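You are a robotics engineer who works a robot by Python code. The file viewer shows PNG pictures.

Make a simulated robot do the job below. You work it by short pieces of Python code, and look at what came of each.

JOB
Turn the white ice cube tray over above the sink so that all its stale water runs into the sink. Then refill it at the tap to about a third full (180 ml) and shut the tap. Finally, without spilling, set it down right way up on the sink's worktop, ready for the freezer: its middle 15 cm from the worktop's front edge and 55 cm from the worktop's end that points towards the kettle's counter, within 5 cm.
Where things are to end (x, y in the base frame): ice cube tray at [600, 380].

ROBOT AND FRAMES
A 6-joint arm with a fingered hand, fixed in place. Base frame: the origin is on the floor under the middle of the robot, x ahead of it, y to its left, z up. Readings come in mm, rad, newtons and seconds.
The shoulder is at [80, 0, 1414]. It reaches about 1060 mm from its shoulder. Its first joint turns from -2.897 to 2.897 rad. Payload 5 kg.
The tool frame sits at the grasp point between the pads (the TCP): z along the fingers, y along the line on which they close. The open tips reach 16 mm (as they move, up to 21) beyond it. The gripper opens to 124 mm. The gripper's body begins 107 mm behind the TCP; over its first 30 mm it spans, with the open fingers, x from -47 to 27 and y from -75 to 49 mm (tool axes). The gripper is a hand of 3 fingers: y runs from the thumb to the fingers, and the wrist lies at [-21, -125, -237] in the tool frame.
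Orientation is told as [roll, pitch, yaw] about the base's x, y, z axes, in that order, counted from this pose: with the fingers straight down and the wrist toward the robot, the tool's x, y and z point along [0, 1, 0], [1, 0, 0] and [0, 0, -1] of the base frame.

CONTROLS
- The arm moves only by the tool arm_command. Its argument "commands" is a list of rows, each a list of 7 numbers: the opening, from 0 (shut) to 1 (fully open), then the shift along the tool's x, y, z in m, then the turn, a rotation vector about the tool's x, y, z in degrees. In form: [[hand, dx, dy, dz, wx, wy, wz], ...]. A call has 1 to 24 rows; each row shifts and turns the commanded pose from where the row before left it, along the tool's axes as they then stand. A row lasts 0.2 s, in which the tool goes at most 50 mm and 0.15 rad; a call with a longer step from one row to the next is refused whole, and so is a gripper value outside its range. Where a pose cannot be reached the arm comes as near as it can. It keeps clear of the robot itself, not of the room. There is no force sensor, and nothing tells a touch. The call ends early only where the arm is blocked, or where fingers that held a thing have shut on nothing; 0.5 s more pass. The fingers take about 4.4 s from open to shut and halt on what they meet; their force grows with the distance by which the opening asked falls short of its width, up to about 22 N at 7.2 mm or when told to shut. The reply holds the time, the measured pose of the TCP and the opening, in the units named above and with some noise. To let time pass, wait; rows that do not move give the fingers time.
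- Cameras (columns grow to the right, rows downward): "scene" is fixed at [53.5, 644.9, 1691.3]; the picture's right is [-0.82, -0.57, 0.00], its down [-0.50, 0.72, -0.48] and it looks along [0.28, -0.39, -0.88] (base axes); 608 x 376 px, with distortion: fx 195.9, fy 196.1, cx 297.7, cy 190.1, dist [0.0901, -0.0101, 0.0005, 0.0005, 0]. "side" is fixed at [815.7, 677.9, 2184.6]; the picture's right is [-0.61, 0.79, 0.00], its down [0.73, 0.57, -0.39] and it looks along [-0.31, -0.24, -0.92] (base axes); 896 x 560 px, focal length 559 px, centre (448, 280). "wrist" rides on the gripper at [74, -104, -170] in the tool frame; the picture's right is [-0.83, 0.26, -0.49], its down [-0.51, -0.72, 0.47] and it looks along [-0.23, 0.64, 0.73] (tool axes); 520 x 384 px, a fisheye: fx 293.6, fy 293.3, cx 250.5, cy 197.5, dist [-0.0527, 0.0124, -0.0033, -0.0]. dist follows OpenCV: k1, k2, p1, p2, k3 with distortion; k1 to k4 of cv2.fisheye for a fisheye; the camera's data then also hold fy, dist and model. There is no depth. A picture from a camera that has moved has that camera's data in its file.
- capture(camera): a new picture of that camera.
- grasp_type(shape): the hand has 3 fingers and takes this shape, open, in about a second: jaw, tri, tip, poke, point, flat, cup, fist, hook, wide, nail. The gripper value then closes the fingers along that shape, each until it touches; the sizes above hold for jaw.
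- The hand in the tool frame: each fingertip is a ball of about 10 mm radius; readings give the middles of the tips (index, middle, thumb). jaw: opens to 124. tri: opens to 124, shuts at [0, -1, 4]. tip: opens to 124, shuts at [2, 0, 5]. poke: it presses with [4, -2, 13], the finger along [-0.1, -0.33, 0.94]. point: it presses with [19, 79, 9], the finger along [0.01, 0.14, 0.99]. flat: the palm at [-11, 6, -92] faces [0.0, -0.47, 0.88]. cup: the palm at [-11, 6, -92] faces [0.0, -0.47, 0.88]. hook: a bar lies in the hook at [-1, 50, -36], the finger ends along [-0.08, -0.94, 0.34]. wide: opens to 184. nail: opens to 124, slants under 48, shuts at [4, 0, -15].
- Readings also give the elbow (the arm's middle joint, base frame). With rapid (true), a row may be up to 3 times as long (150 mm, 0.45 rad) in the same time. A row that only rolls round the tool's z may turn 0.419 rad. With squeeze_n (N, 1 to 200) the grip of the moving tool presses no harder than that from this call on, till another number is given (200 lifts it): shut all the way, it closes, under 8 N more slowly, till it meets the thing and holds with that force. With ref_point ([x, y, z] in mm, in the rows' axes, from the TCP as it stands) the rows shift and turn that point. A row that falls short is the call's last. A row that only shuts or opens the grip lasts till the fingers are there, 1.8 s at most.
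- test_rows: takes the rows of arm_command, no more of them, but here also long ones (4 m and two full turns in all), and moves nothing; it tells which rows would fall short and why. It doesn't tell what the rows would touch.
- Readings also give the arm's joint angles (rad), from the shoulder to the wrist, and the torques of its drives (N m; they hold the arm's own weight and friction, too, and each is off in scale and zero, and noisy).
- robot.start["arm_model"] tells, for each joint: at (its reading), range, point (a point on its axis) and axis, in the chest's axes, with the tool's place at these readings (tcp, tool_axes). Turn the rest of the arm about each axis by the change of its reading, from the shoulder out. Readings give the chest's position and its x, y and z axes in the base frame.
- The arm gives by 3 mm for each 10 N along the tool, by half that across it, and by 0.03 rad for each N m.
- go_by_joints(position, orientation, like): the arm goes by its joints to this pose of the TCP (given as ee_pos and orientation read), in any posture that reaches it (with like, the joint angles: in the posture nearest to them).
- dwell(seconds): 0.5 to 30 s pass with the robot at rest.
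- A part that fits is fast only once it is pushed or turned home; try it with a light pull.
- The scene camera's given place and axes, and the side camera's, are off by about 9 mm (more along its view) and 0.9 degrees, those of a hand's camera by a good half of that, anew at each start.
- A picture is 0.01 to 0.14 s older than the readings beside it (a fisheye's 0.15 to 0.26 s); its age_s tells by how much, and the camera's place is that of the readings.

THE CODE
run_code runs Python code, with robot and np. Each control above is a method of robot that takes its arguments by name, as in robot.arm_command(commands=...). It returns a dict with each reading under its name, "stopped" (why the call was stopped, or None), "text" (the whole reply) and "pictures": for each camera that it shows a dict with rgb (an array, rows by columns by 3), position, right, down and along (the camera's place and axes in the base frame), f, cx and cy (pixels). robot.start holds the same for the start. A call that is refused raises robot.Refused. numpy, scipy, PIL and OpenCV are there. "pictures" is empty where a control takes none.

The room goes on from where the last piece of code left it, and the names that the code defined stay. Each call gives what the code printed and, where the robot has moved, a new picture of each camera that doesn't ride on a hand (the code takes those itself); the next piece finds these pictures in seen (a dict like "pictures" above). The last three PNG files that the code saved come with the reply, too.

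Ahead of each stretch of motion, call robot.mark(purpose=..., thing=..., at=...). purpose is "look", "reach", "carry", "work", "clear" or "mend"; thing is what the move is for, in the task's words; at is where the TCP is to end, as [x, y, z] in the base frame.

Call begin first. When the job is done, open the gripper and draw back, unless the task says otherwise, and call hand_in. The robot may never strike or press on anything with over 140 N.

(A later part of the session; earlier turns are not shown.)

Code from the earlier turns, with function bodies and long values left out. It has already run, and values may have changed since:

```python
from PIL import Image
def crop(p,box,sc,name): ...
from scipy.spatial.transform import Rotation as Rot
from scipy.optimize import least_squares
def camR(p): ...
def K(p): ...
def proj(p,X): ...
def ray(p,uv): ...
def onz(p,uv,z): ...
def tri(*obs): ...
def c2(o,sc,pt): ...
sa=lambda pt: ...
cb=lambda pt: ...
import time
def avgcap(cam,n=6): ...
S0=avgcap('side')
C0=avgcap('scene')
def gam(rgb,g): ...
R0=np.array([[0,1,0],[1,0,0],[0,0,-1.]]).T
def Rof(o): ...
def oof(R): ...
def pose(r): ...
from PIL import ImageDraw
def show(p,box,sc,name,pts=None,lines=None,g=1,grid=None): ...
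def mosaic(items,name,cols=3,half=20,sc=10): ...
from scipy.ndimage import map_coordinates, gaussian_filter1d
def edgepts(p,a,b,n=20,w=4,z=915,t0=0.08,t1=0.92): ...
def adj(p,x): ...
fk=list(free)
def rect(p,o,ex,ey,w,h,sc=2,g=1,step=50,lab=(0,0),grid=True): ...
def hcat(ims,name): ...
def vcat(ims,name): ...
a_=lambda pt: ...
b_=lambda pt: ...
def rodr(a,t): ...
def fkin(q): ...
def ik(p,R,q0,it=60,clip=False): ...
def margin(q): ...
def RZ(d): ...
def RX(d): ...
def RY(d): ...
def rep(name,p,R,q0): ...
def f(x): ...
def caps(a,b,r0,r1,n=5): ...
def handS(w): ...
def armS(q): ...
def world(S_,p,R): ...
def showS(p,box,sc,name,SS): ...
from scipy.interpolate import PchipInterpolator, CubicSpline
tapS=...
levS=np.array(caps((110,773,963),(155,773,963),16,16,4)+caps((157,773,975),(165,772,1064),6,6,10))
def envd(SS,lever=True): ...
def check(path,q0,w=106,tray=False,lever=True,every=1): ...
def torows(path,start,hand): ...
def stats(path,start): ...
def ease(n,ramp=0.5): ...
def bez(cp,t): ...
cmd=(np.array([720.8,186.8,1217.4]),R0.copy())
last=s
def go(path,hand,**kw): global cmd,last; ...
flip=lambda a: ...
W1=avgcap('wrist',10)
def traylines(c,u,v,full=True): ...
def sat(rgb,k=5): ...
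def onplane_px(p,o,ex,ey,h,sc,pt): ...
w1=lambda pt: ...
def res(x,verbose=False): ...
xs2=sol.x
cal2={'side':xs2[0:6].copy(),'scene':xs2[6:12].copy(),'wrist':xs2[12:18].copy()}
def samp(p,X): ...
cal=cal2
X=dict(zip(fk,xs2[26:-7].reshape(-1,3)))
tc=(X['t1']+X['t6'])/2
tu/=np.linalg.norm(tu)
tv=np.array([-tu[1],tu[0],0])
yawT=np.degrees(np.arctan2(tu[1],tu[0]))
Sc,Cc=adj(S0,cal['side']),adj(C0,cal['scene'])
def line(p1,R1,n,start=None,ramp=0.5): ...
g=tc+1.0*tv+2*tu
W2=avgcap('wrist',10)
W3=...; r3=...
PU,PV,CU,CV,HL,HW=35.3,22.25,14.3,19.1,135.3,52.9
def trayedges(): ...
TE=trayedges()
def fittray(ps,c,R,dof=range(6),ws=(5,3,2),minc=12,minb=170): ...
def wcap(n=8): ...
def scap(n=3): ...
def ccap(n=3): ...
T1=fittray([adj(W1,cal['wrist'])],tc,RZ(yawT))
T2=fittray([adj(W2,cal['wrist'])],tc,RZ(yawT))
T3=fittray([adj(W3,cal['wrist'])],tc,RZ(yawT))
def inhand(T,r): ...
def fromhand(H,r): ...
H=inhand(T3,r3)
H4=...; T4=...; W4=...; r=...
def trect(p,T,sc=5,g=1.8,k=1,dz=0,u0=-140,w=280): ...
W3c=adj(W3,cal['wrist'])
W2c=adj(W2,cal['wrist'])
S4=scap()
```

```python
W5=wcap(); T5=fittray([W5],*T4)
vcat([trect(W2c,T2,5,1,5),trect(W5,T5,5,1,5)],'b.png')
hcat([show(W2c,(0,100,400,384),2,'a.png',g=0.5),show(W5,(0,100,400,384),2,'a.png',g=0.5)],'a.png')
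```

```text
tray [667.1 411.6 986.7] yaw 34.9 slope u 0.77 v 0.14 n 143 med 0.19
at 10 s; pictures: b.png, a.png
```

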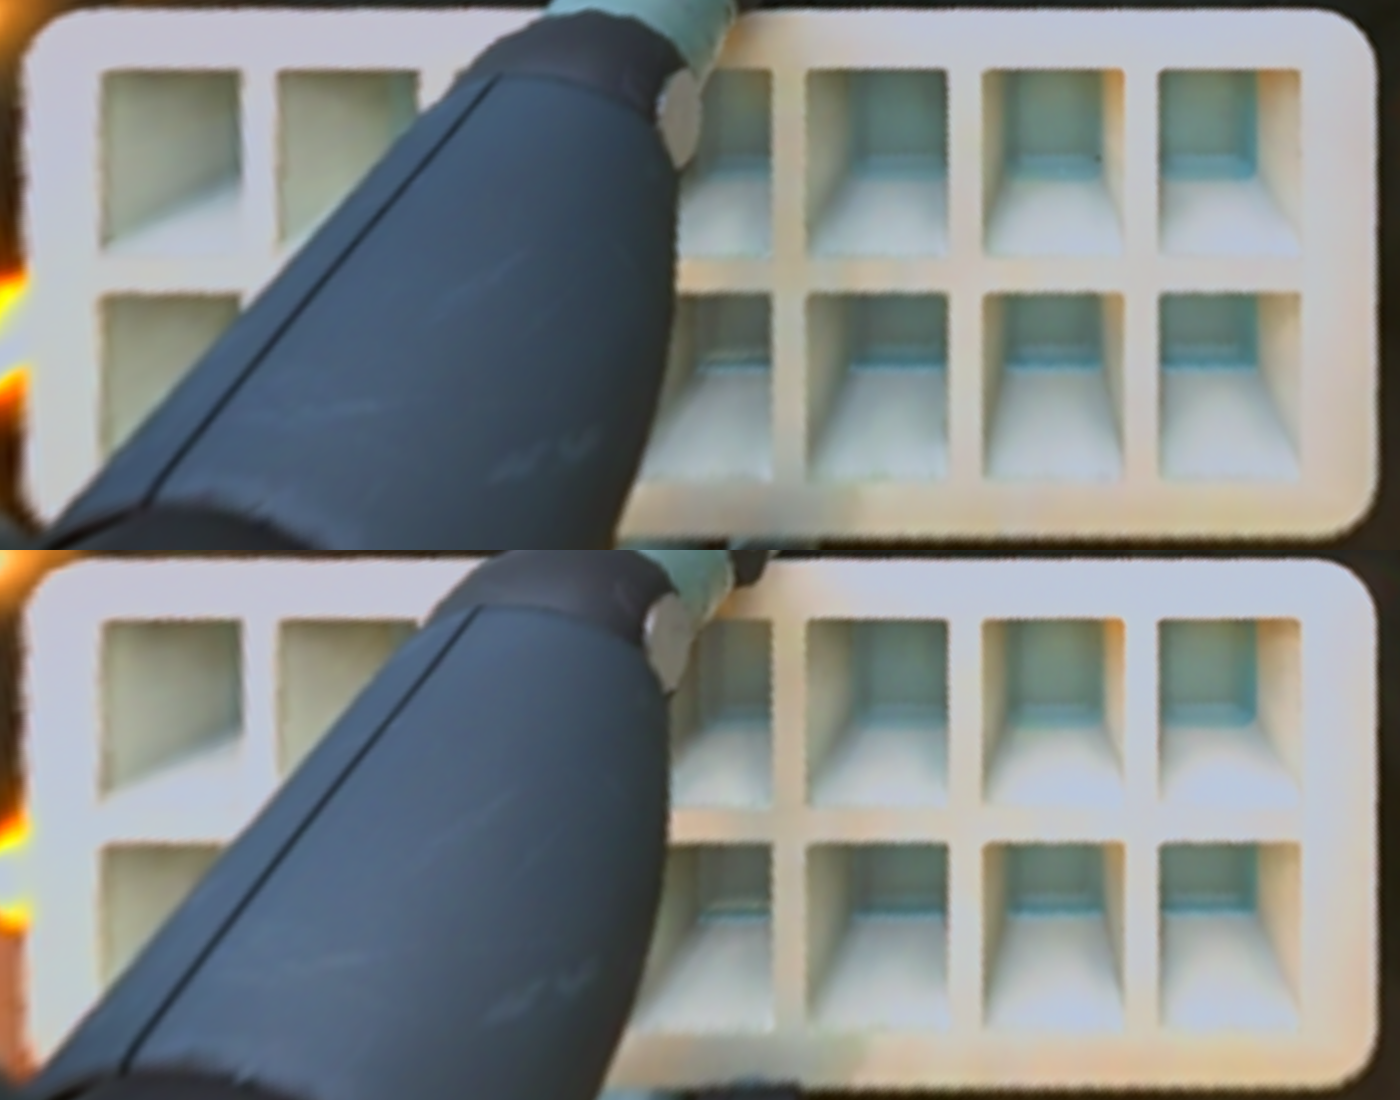

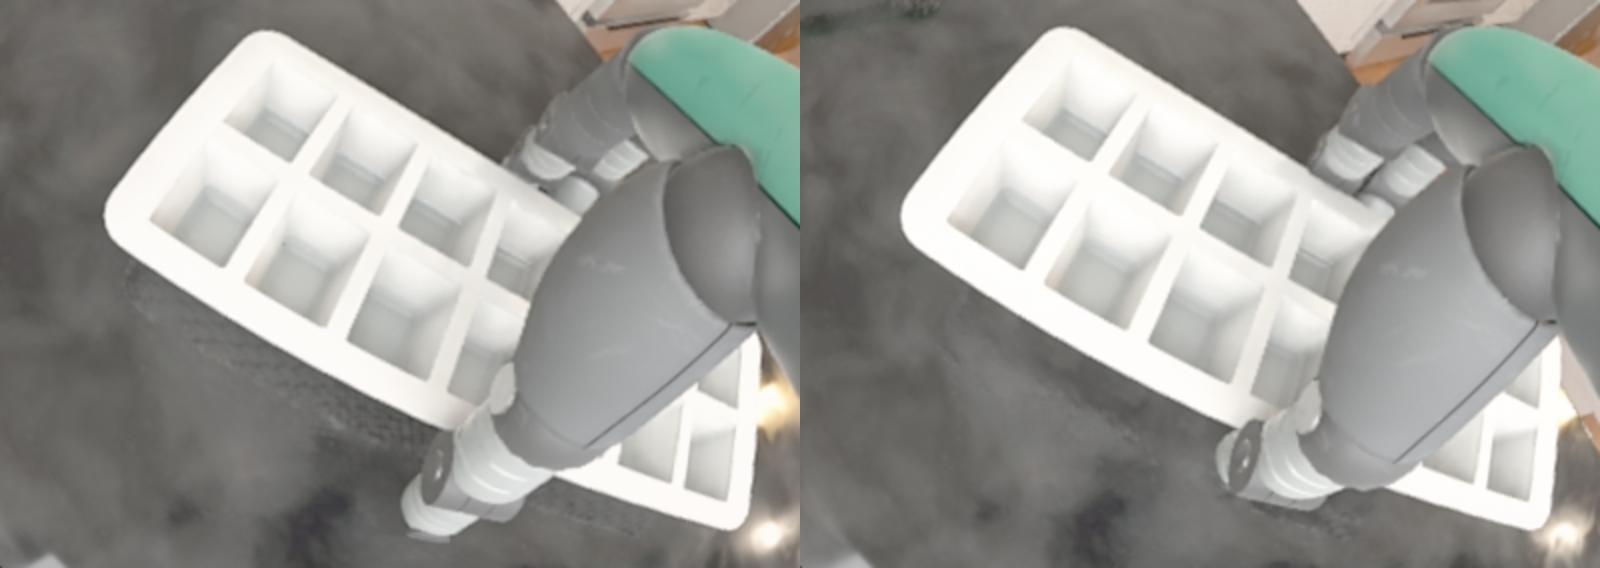

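```python
def tprof(p,T,us,vs,axis):
    c,R=T; U,V=np.meshgrid(us,vs); I=samp(p,c+U[...,None]*R[:,0]+V[...,None]*R[:,1]); return I.mean(axis)
def plot(curves,name,w=1400,h=300,xs=5):
    ims=[]
    for x,ys,lab in curves:
        im=Image.new('RGB',(w,h),'white');d=ImageDraw.Draw(im); fx=lambda a:(a-x[0])/(x[-1]-x[0])*w
        for a in np.arange(np.ceil(min(x)/xs)*xs,max(x),xs): d.line((fx(a),0,fx(a),h),fill=(220,220,220)); d.text((fx(a)+1,h-12),'%g'%a,fill='black')
        for y,col in zip(ys,['black','blue','red','green','orange','purple']):
            lo,hi=y.min(),y.max(); d.line(list(zip(fx(x),h-15-(y-lo)/(hi-lo+1e-9)*(h-25))),fill=col); lab+='  %s %.3g..%.3g'%(col,lo,hi)
        d.text((3,3),lab,fill='red'); ims.append(im)
    vcat(ims,name)
def lcam(p,T): return T[1].T@(p['position']-T[0])
us=np.arange(-5,125,0.1);cv=[]
for nm,p,T in (('W4 dry',W4,T4),('W3',W3c,T3),('W2',W2c,T2),('W1',adj(W1,cal['wrist']),T1)):
    I=tprof(p,T,us,np.arange(27,39,.5),0); print(nm,lcam(p,T)); cv.append((us,[np.minimum(I.mean(1),200),I[:,2]/I[:,0]],nm))
plot(cv,'a.png')
vs=np.arange(-45,45,0.1);cv=[]
for nm,p,T in (('W4 dry',W4,T4),('W3',W3c,T3),('W2',W2c,T2),('W1',adj(W1,cal['wrist']),T1)):
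    I=tprof(p,T,np.r_[np.arange(66,76,.5),np.arange(97,107,.5)],vs,1); cv.append((vs,[I.mean(1),I[:,2]/I[:,0]],nm))
plot(cv,'b.png')
```

```text
W4 dry [ 73.545 103.75  160.432]
W3 [ 71.518 102.93  162.164]
W2 [ 70.684 104.726 163.752]
W1 [ 70.833 104.809 231.187]
at 10 s; pictures: a.png, b.png
```

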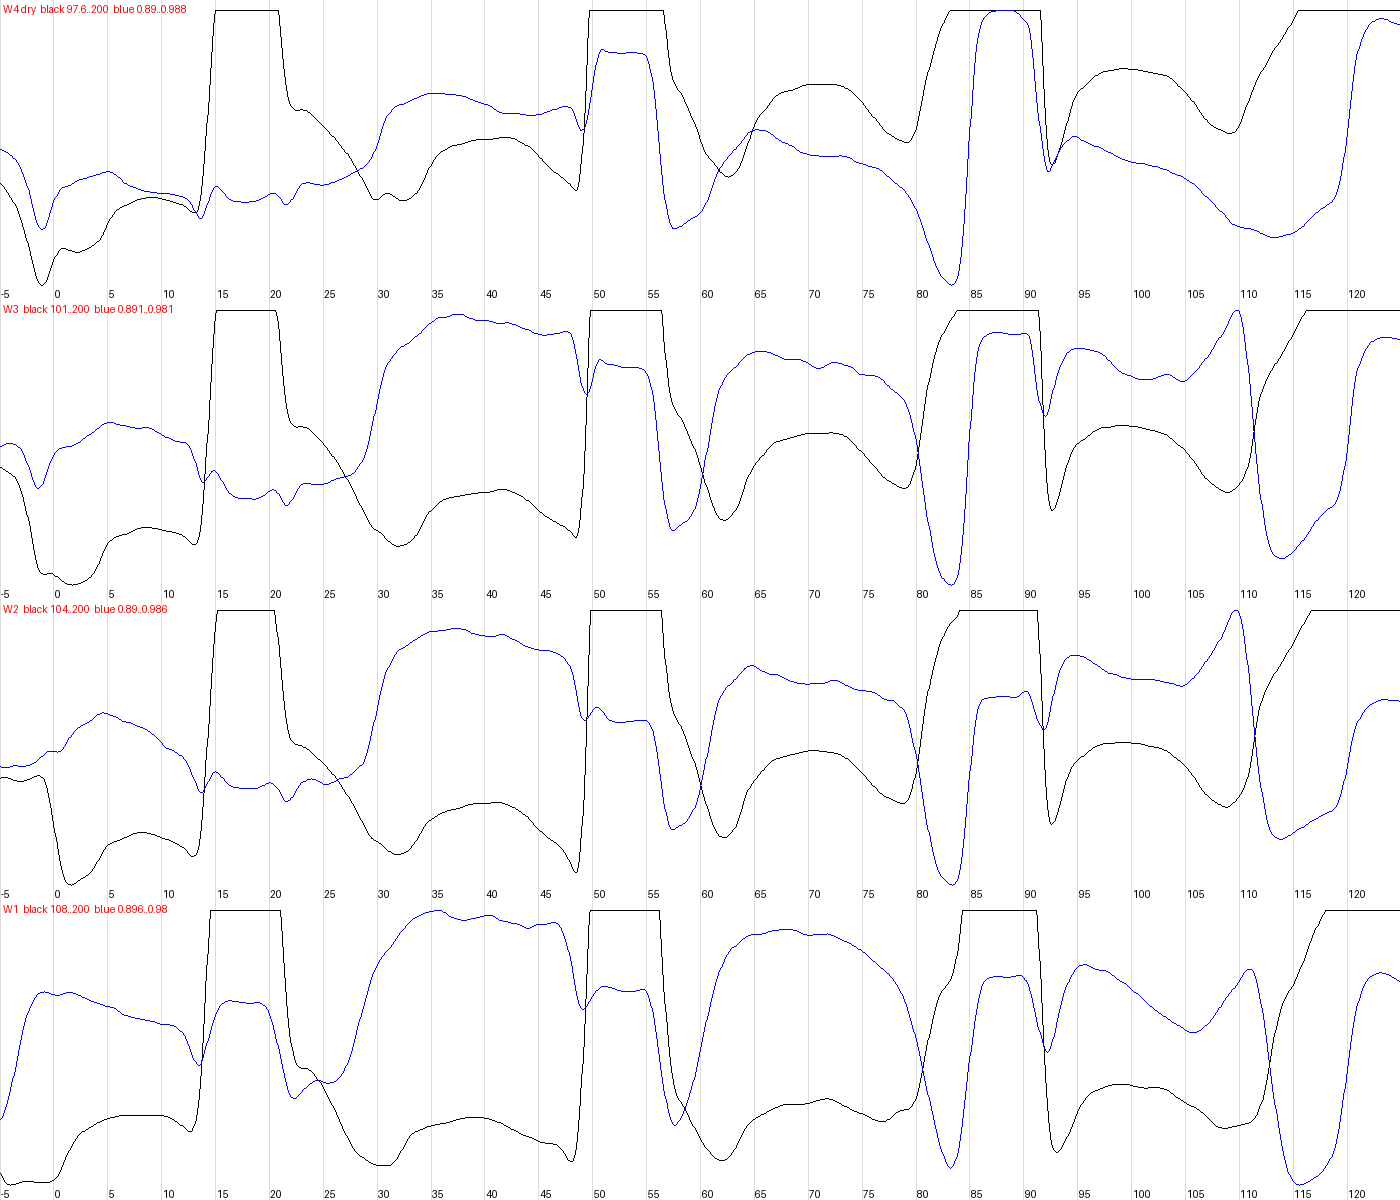

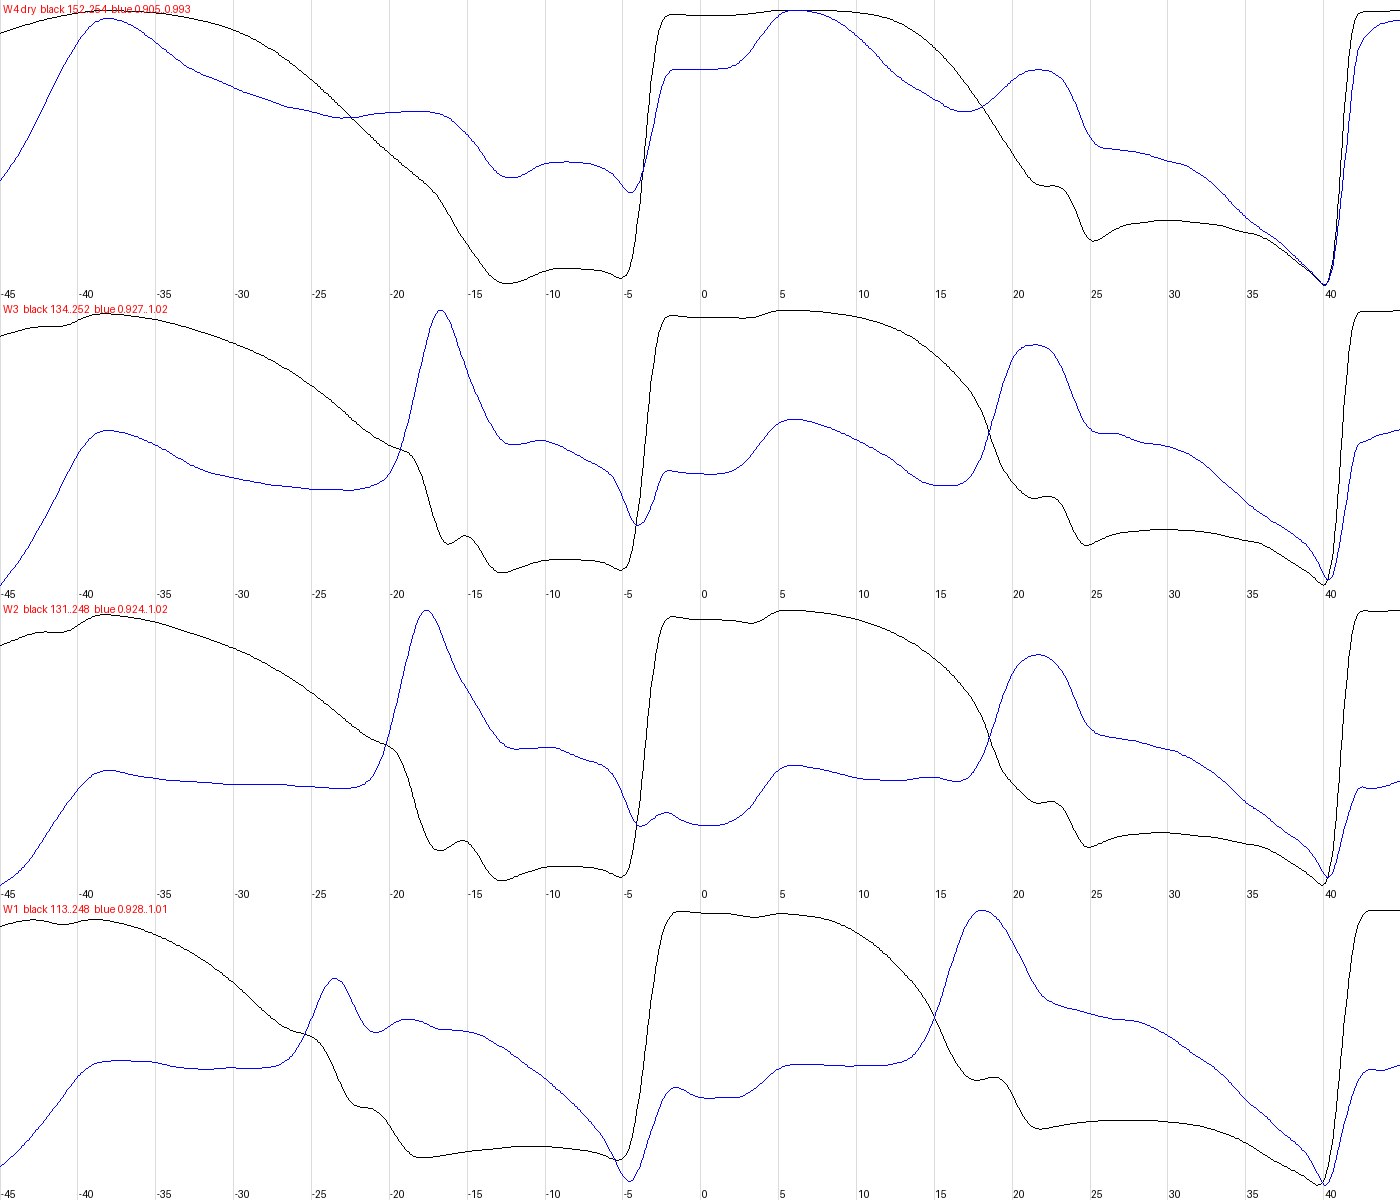

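```python
st=cmd
pathC=[(bez([st[0],[560,470,985],[300,515,985],[115,492,975]],t),RZ(yawT-90+(180-yawT)*u)@R0) for t,u in zip(ease(24,0.4),ease(24,0.28))]
stats(pathC,st); qC=check(pathC,last['joint angles'],92,tray=True,every=4)
robot.mark(purpose='carry',thing='ice cube tray',at=[115,492,975])
r=go(pathC,0.0); r6=r
time.sleep(1)
W6=wcap(); T6=fittray([W6],*fromhand(H4,r)); H6=inhand(T6,r); print(H6)
show(W6,(0,0,520,384),2.6,'b.png',np.vstack([tapS[:,:3],levS[:,:3]]))
```

```text
n 24 max step 40.8 mm 0.141 rad; max hor acc 150 ver 6 mm/s2
0 [668. 413. 975.] [-0.79  0.87  0.92 -0.66 -1.85  1.59] e0.000 m0.16 dq0.01 hand [ 50. 425. 238.] arm [208. 342. 276.] tray [ 43. 479. 301.]
4 [637. 427. 977.] [-0.83  0.72  1.2  -0.67 -1.81  1.31] e0.000 m0.20 dq0.11 hand [ 52. 376. 230.] arm [169. 325. 291.] tray [ 45. 475. 269.]
8 [533. 460. 981.] [-0.95  0.47  1.64 -0.57 -1.74  0.87] e0.000 m0.27 dq0.10 hand [ 56. 271. 239.] arm [108. 272. 326.] tray [ 49. 366. 233.]
12 [381. 488. 982.] [-1.13  0.26  1.97 -0.4  -1.7   0.53] e0.000 m0.31 dq0.08 hand [ 55. 122. 282.] arm [ 90. 196. 365.] tray [ 46. 203. 201.]
16 [223. 498. 980.] [-1.33  0.12  2.16 -0.19 -1.66  0.24] e0.000 m0.35 dq0.07 hand [ 76.  99. 253.] arm [ 96. 166. 399.] tray [ 43. 112. 219.]
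20 [129. 494. 976.] [-1.41  0.07  2.22  0.04 -1.64 -0.05] e0.000 m0.35 dq0.06 hand [ 95.  35. 253.] arm [101. 169. 412.] tray [ 71. 118. 276.]
23 [115. 492. 975.] [-1.42  0.07  2.22  0.09 -1.64 -0.12] e0.000 m0.35 dq0.00 hand [ 93.  33. 256.] arm [101. 168. 412.] tray [ 87. 120. 290.]
t 14.9 stopped None pos [114.  492.8 974.7] err [-1.   0.8 -0.3] [-0.11 -0.23 -0.16] w 92.9 pics []
  q [-1.422, 0.066, 0.0, 2.215, 0.084, -1.641, -0.112] tau [1.77, 10.31, -1.18, 9.18, 0.61, 1.19, 0.23] tips [[9.0, 59.6, 4.6], [-15.2, 57.3, 4.9], [-0.3, -55.9, 3.4]]
tray [119.  493.  985.5] yaw -180.0 slope u -0.03 v 0.69 n 167 med 0.19
(array([ -5.043,   0.156, -10.791]), array([[ 1.   , -0.004, -0.003],
       [-0.004, -1.   ,  0.01 ],
       [-0.004, -0.01 , -1.   ]]))
at 17 s; pictures: scene, side, b.png
```

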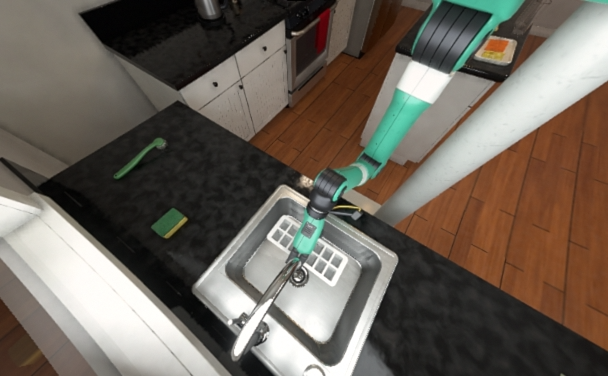

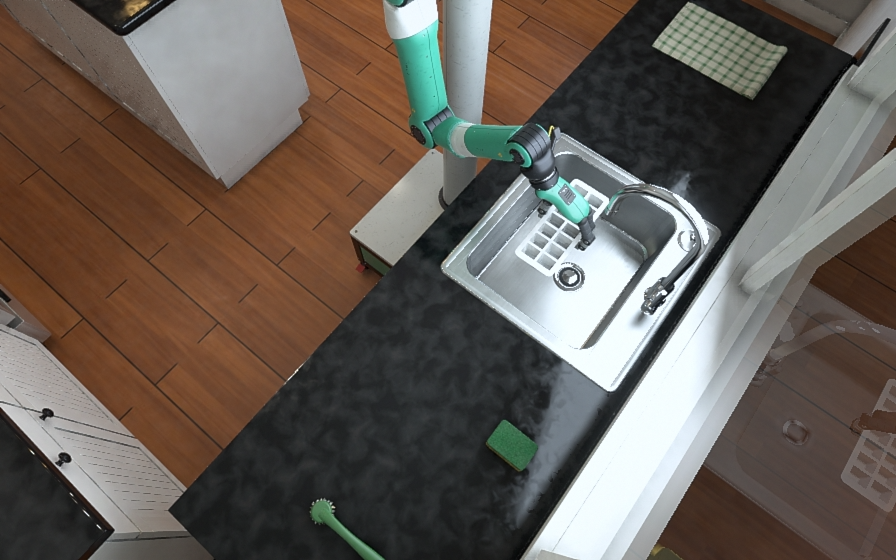

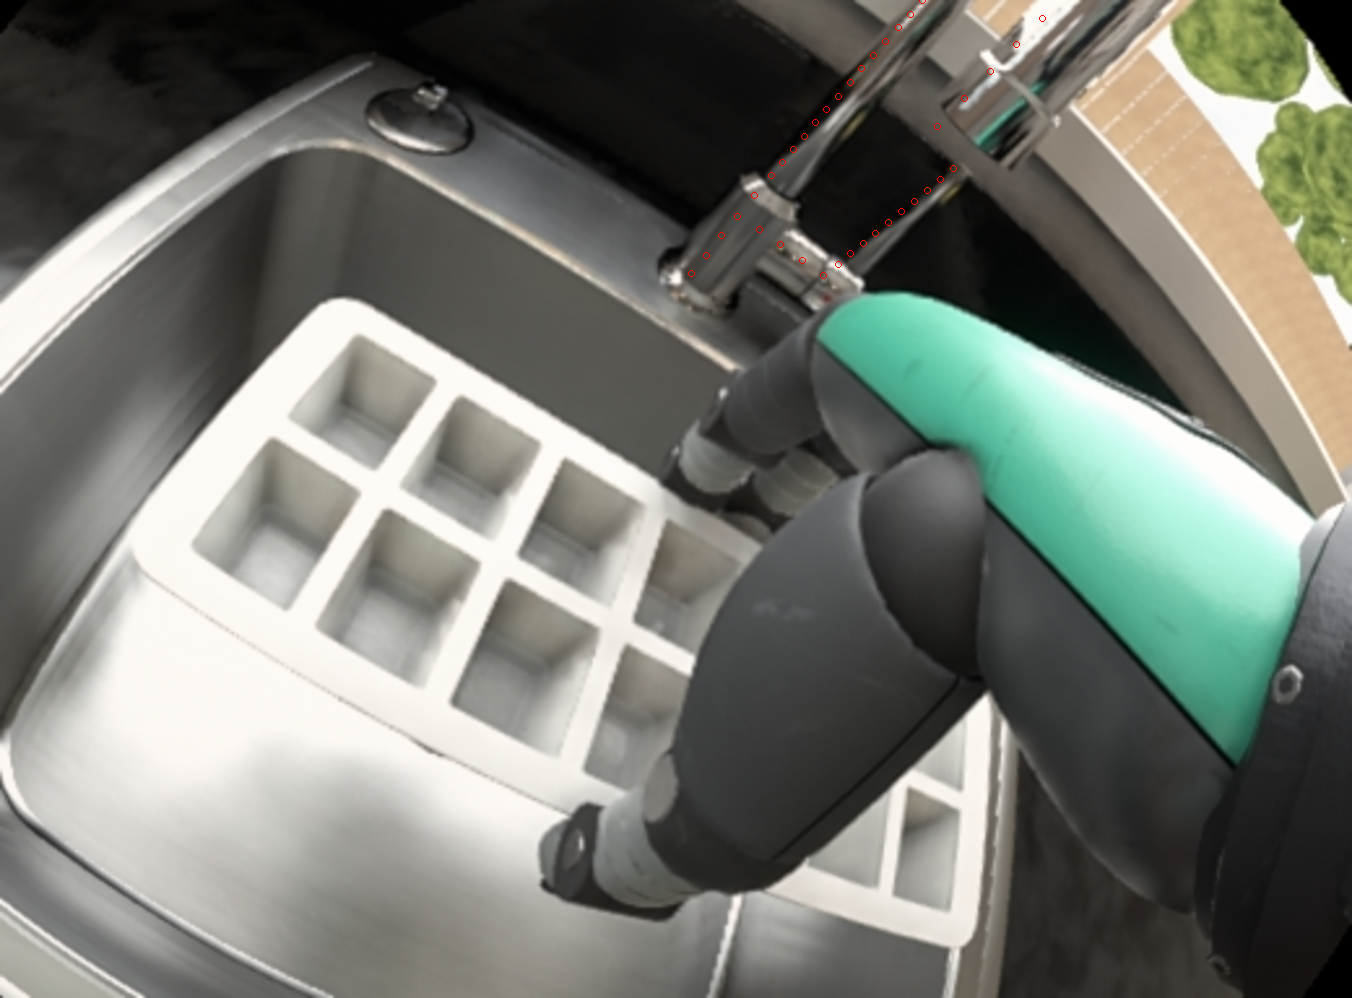

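```python
W6r=avgcap('wrist',12);S6r=avgcap('side',3);C6r=avgcap('scene',3)
W6=adj(W6r,cal['wrist']);S6=adj(S6r,cal['side']);C6=adj(C6r,cal['scene'])
T6=fittray([W6],*T6)
fittray([S6],*T6,dof=(0,1,5),ws=(12,8,5,3),minc=5);fittray([C6],*T6,dof=(0,1,5),ws=(12,8,5,3),minc=5,minb=150)
TL=lambda T:traylines(T[0],T[1][:,0],T[1][:,1])
hcat([show(S6,(500,160,630,290),6,'a.png',None,TL(T6)),show(C6,(255,195,360,300),7.4,'a.png',None,TL(T6))],'a.png')
show(W6,(240,0,420,140),8,'b.png',g=0.6)
vcat([trect(W6,T6,5,1,5),trect(W6,T6,5,1.5,1)],'c.png')
```

```text
tray [119.3 492.9 985.7] yaw -179.6 slope u -0.14 v 0.79 n 166 med 0.19
tray [114.  496.5 985.7] yaw -179.6 slope u -0.14 v 0.79 n 198 med 0.41
tray [113.4 496.9 985.7] yaw -179.7 slope u -0.14 v 0.79 n 193 med 0.40
at 18 s; pictures: a.png, b.png, c.png
```

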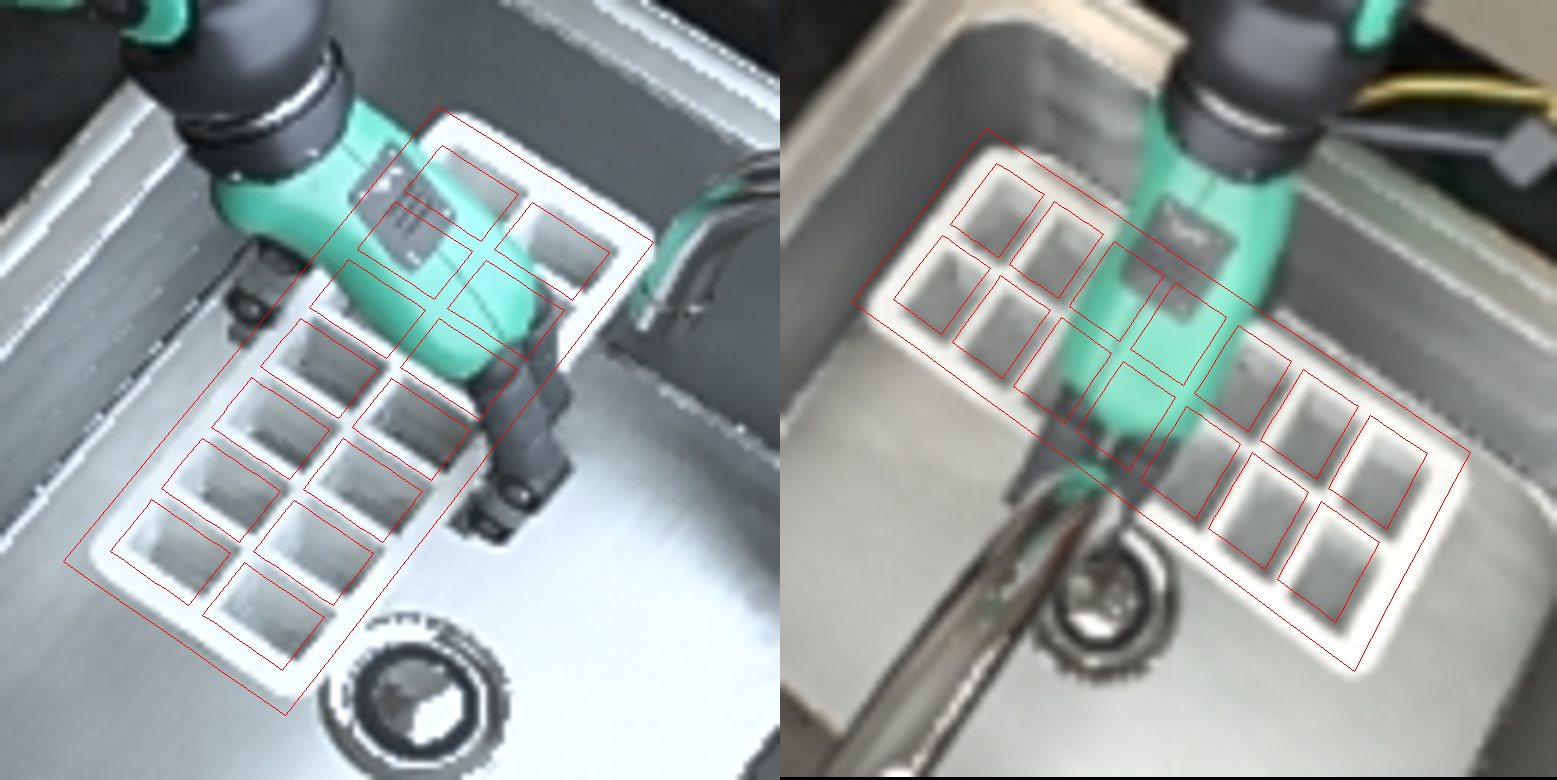

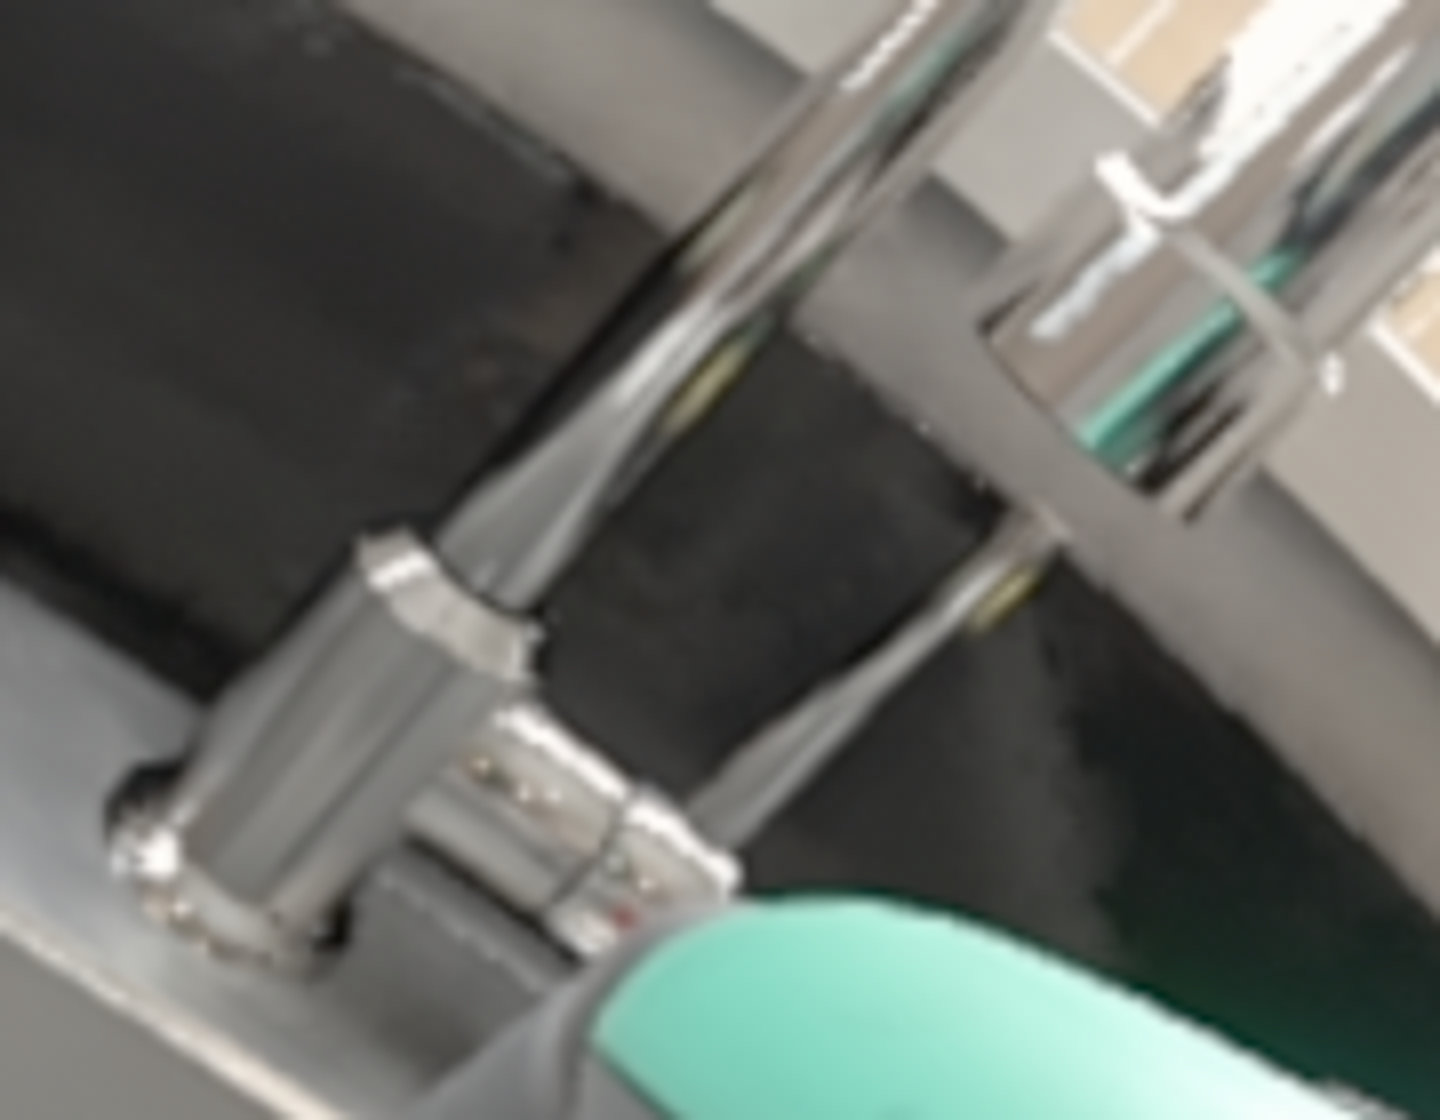

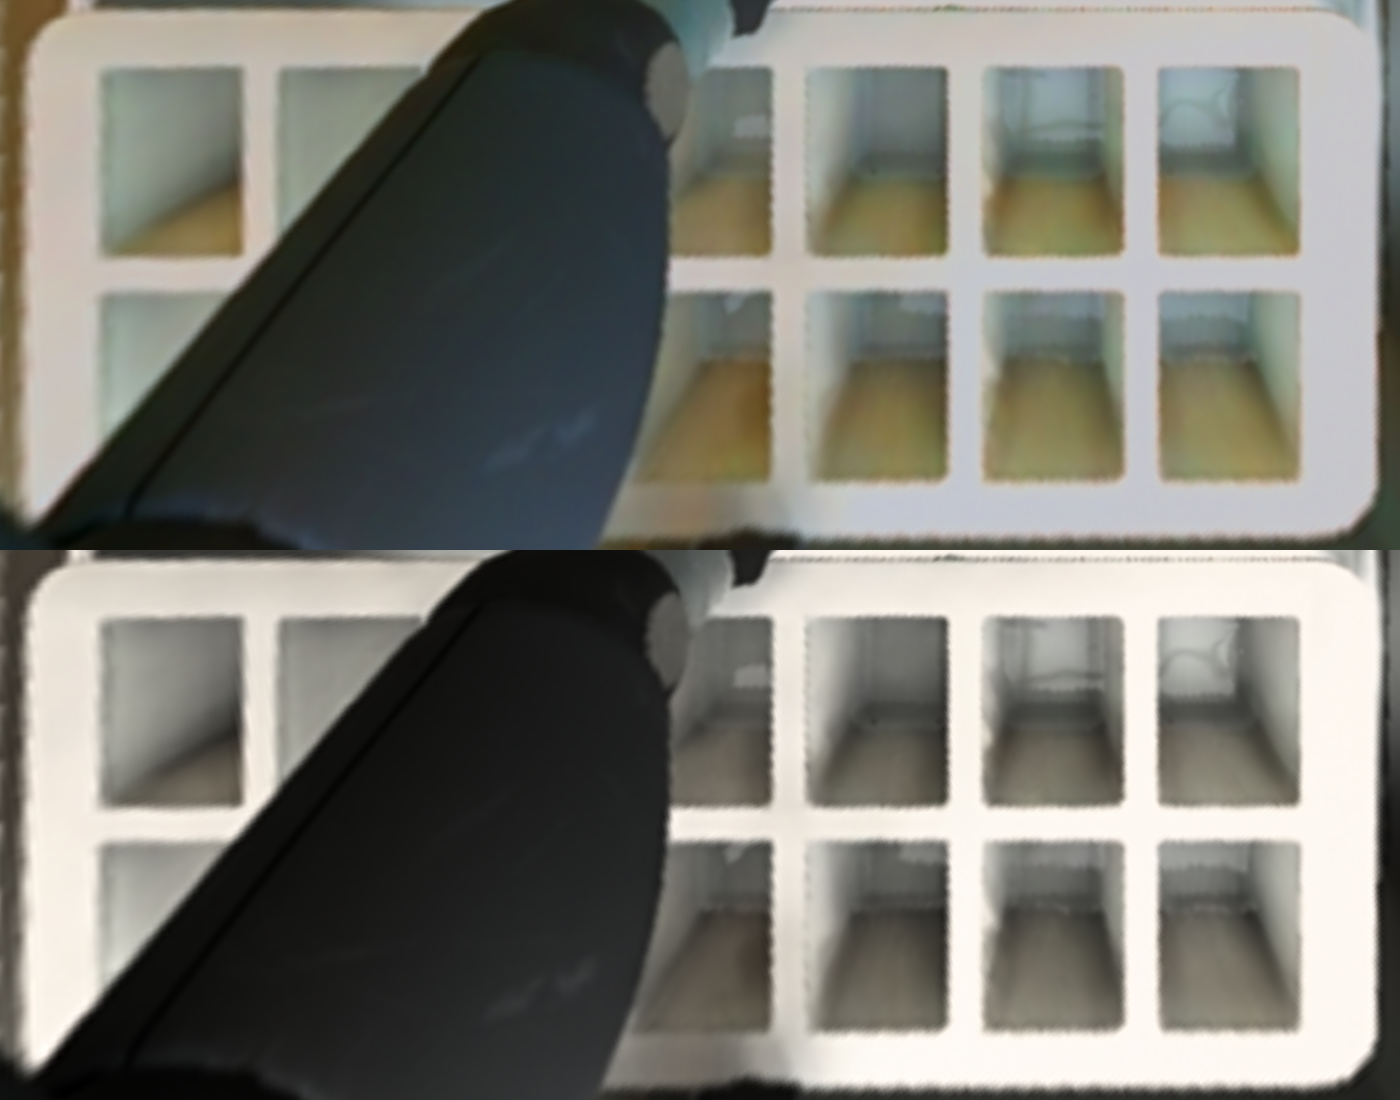

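```python
OFF=np.array([5.,-7.,0])
_envd=envd
def envd(SS,lever=True):
    SS=SS.copy(); SS[:,:3]-=OFF; return _envd(SS,lever)
show(W6,(240,0,420,140),6,'b.png',np.vstack([tapS[:,:3],levS[:,:3]])+OFF,g=0.6)
trayS=np.array([[x-5,y,z,0] for x in np.linspace(-136,136,15) for y in (-53,0,53) for z in (-11,21)])
kx=PchipInterpolator([0,30,60,90,120,150,174],[[115,492,975],[112,492,975],[112,488,1000],[125,483,1038],[155,478,1143],[185,474,1218],[198,472,1240]])
flip=lambda a:(kx(a),RY(a)@RZ(90)@R0)
pF1=[flip(a) for a in 96*ease(22,0.25)]; pF2=[flip(a) for a in 96+78*ease(14,0.35)]
stats(pF1,cmd);stats(pF2,pF1[-1]); qF=check(pF1+pF2,last['joint angles'],92,tray=True,every=2)
print(robot.test_rows(commands=torows((pF1+pF2)[1::2],cmd,0))['text'])
```

```text
n 22 max step 8.8 mm 0.098 rad; max hor acc 29 ver 87 mm/s2
n 14 max step 30.4 mm 0.141 rad; max hor acc 69 ver 254 mm/s2
0 [115. 492. 975.] [-1.42  0.07  2.22  0.1  -1.64 -0.11] e0.000 m0.35 dq0.01 hand [ 98.  27. 249.] arm [ 97. 161. 405.] tray [ 87. 116. 283.]
2 [114. 492. 975.] [-1.37  0.07  2.2   0.19 -1.65 -0.1 ] e0.000 m0.36 dq0.06 hand [ 98.  28. 249.] arm [ 96. 164. 405.] tray [ 86. 115. 282.]
4 [113. 492. 975.] [-1.27  0.08  2.16  0.38 -1.64 -0.07] e0.000 m0.36 dq0.10 hand [ 99.  33. 248.] arm [ 95. 175. 404.] tray [ 89. 109. 276.]
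6 [112. 492. 975.] [-1.17  0.08  2.1   0.58 -1.63 -0.04] e0.000 m0.37 dq0.10 hand [ 99.  45. 249.] arm [ 90. 192. 404.] tray [ 90.  99. 272.]
8 [112. 492. 977.] [-1.09  0.09  2.01  0.78 -1.62 -0.02] e0.000 m0.38 dq0.10 hand [100.  59. 249.] arm [ 82. 214. 404.] tray [ 92.  82. 269.]
10 [112. 490. 987.] [-1.02  0.1   1.93  0.96 -1.62  0.01] e0.000 m0.39 dq0.09 hand [104.  69. 249.] arm [ 74. 236. 406.] tray [ 89.  59. 270.]
12 [112. 488. 999.] [-0.97  0.1   1.84  1.14 -1.62  0.05] e0.000 m0.39 dq0.08 hand [111.  67. 249.] arm [ 66. 254. 408.] tray [ 87.  38. 272.]
14 [ 114.  486. 1011.] [-0.94  0.11  1.75  1.3  -1.61  0.07] e0.000 m0.40 dq0.08 hand [ 97.  65. 249.] arm [ 58. 271. 410.] tray [ 86.  24. 274.]
16 [ 120.  484. 1024.] [-0.91  0.11  1.65  1.46 -1.6   0.1 ] e0.000 m0.41 dq0.08 hand [ 69.  62. 250.] arm [ 46. 288. 414.] tray [ 85.  26. 276.]
18 [ 126.  483. 1040.] [-0.9   0.11  1.59  1.59 -1.59  0.14] e0.000 m0.42 dq0.06 hand [ 45.  51. 250.] arm [ 36. 298. 419.] tray [ 85.  26. 277.]
20 [ 129.  482. 1052.] [-0.9   0.11  1.57  1.65 -1.58  0.17] e0.000 m0.42 dq0.02 hand [ 38.  43. 250.] arm [ 34. 301. 420.] tray [ 85.  28. 278.]
22 [ 130.  482. 1055.] [-0.9   0.11  1.57  1.66 -1.58  0.18] e0.000 m0.42 dq0.01 hand [ 38.  42. 250.] arm [ 34. 301. 421.] tray [ 85.  29. 278.]
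24 [ 137.  481. 1082.] [-0.9   0.11  1.57  1.76 -1.56  0.25] e0.000 m0.45 dq0.07 hand [ 35.  31. 250.] arm [ 33. 302. 422.] tray [ 88.  33. 279.]
26 [ 154.  478. 1140.] [-0.92  0.09  1.6   1.96 -1.48  0.4 ] e0.000 m0.53 dq0.10 hand [ 37.  34. 253.] arm [ 33. 295. 424.] tray [126.  32. 282.]
28 [ 171.  476. 1186.] [-0.96  0.04  1.64  2.16 -1.33  0.52] e0.000 m0.67 dq0.10 hand [ 35.  49. 255.] arm [ 31. 278. 427.] tray [182.  33. 284.]
30 [ 186.  474. 1220.] [-1.05 -0.02  1.7   2.37 -1.15  0.57] e0.000 m0.49 dq0.11 hand [ 32.  65. 257.] arm [ 30. 254. 429.] tray [240.  35. 286.]
32 [ 195.  473. 1236.] [-1.16 -0.07  1.76  2.61 -0.97  0.52] e0.000 m0.25 dq0.12 hand [ 31.  67. 259.] arm [ 31. 229. 431.] tray [287.  42. 288.]
34 [ 198.  472. 1240.] [-1.23 -0.1   1.79  2.76 -0.89  0.46] e0.000 m0.10 dq0.05 hand [ 33.  66. 260.] arm [ 32. 217. 431.] tray [308.  47. 290.]
35 [ 198.  472. 1240.] [-1.23 -0.1   1.79  2.78 -0.89  0.45] e0.000 m0.09 dq0.01 hand [ 33.  66. 260.] arm [ 32. 217. 431.] tray [309.  48. 291.]
every row is in reach
fingertips at the last pose, as now bent (base frame): [[206.0, 531.0, 1246.0], [181.0, 529.0, 1243.0], [198.0, 416.0, 1243.0]]
at 18 s; pictures: scene, side, b.png
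```

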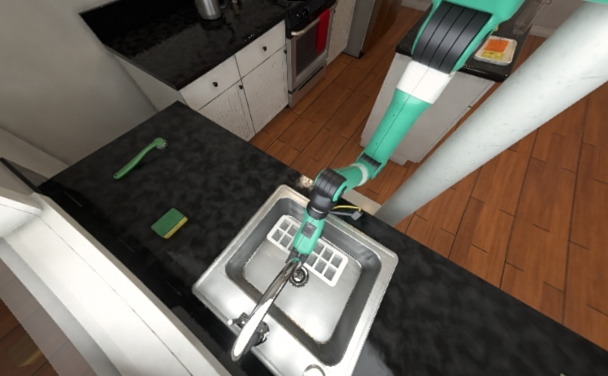

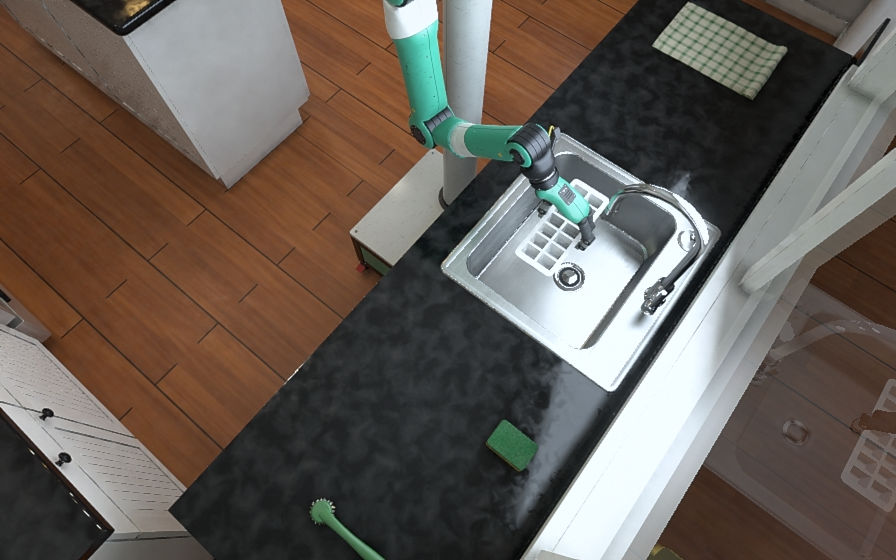

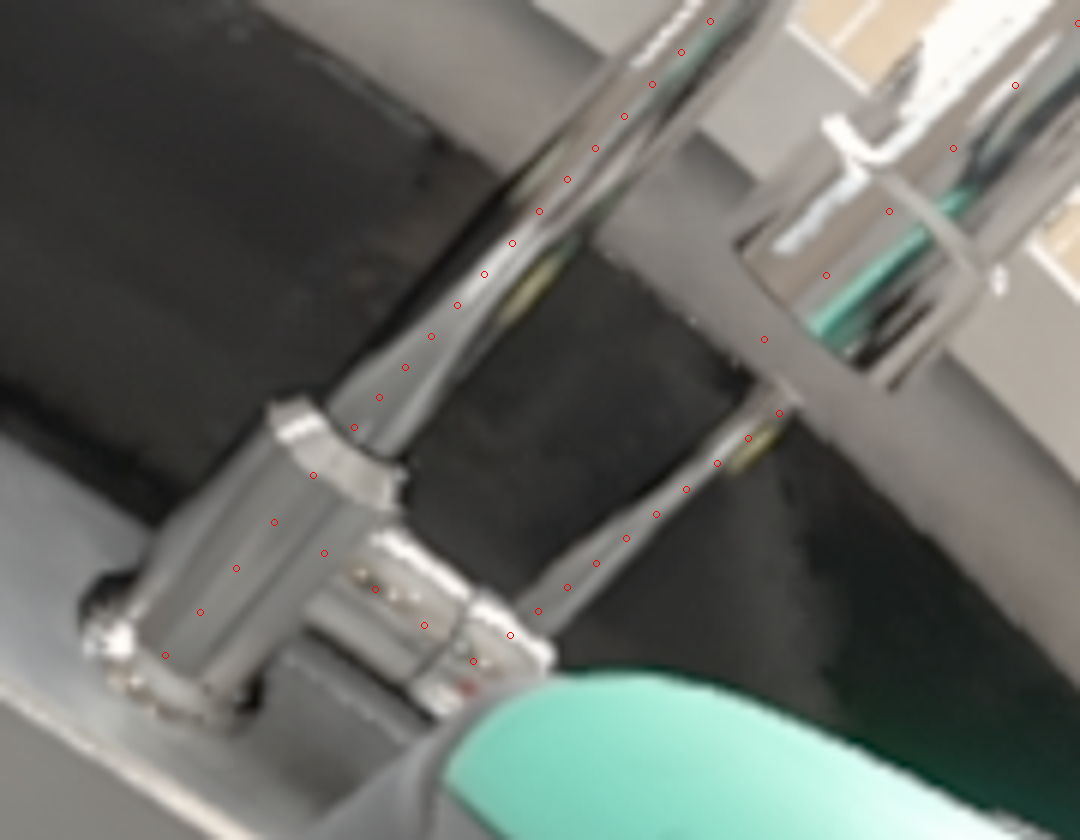

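```python
robot.mark(purpose='work',thing='ice cube tray',at=[198,472,1240])
r=go(pF1,0.0); r7=r
W7r=avgcap('wrist',6); S7r=avgcap('side',2); C7r=avgcap('scene',2); W7=adj(W7r,cal['wrist'])
T7=fittray([W7],*fromhand(H6,r),minb=80,minc=6); print(inhand(T7,r))
show(W7,(0,0,520,384),2.6,'b.png',np.vstack([tapS[:,:3],levS[:,:3]])+OFF,TL(T7))
```

```text
t 22.8 stopped None pos [ 130.   484.8 1053.6] err [0.5 2.8 0.3] [-0.29 -0.03 -0.1 ] w 92.4 pics []
  q [-0.899, 0.112, 0.0, 1.573, 1.653, -1.581, 0.182] tau [0.89, 10.78, -0.65, 9.06, 3.19, 0.17, -0.22] tips [[8.5, 59.8, 5.3], [-15.1, 56.8, 4.9], [1.3, -55.4, 2.6]]
tray [ 143.4  484.1 1051.2] yaw -1.2 slope u 83.46 v -0.16 n 146 med 0.20
(array([ -0.978,  -0.623, -13.586]), array([[ 1.   , -0.007, -0.01 ],
       [-0.007, -1.   ,  0.006],
       [-0.01 , -0.006, -1.   ]]))
at 23 s; pictures: scene, side, b.png
```

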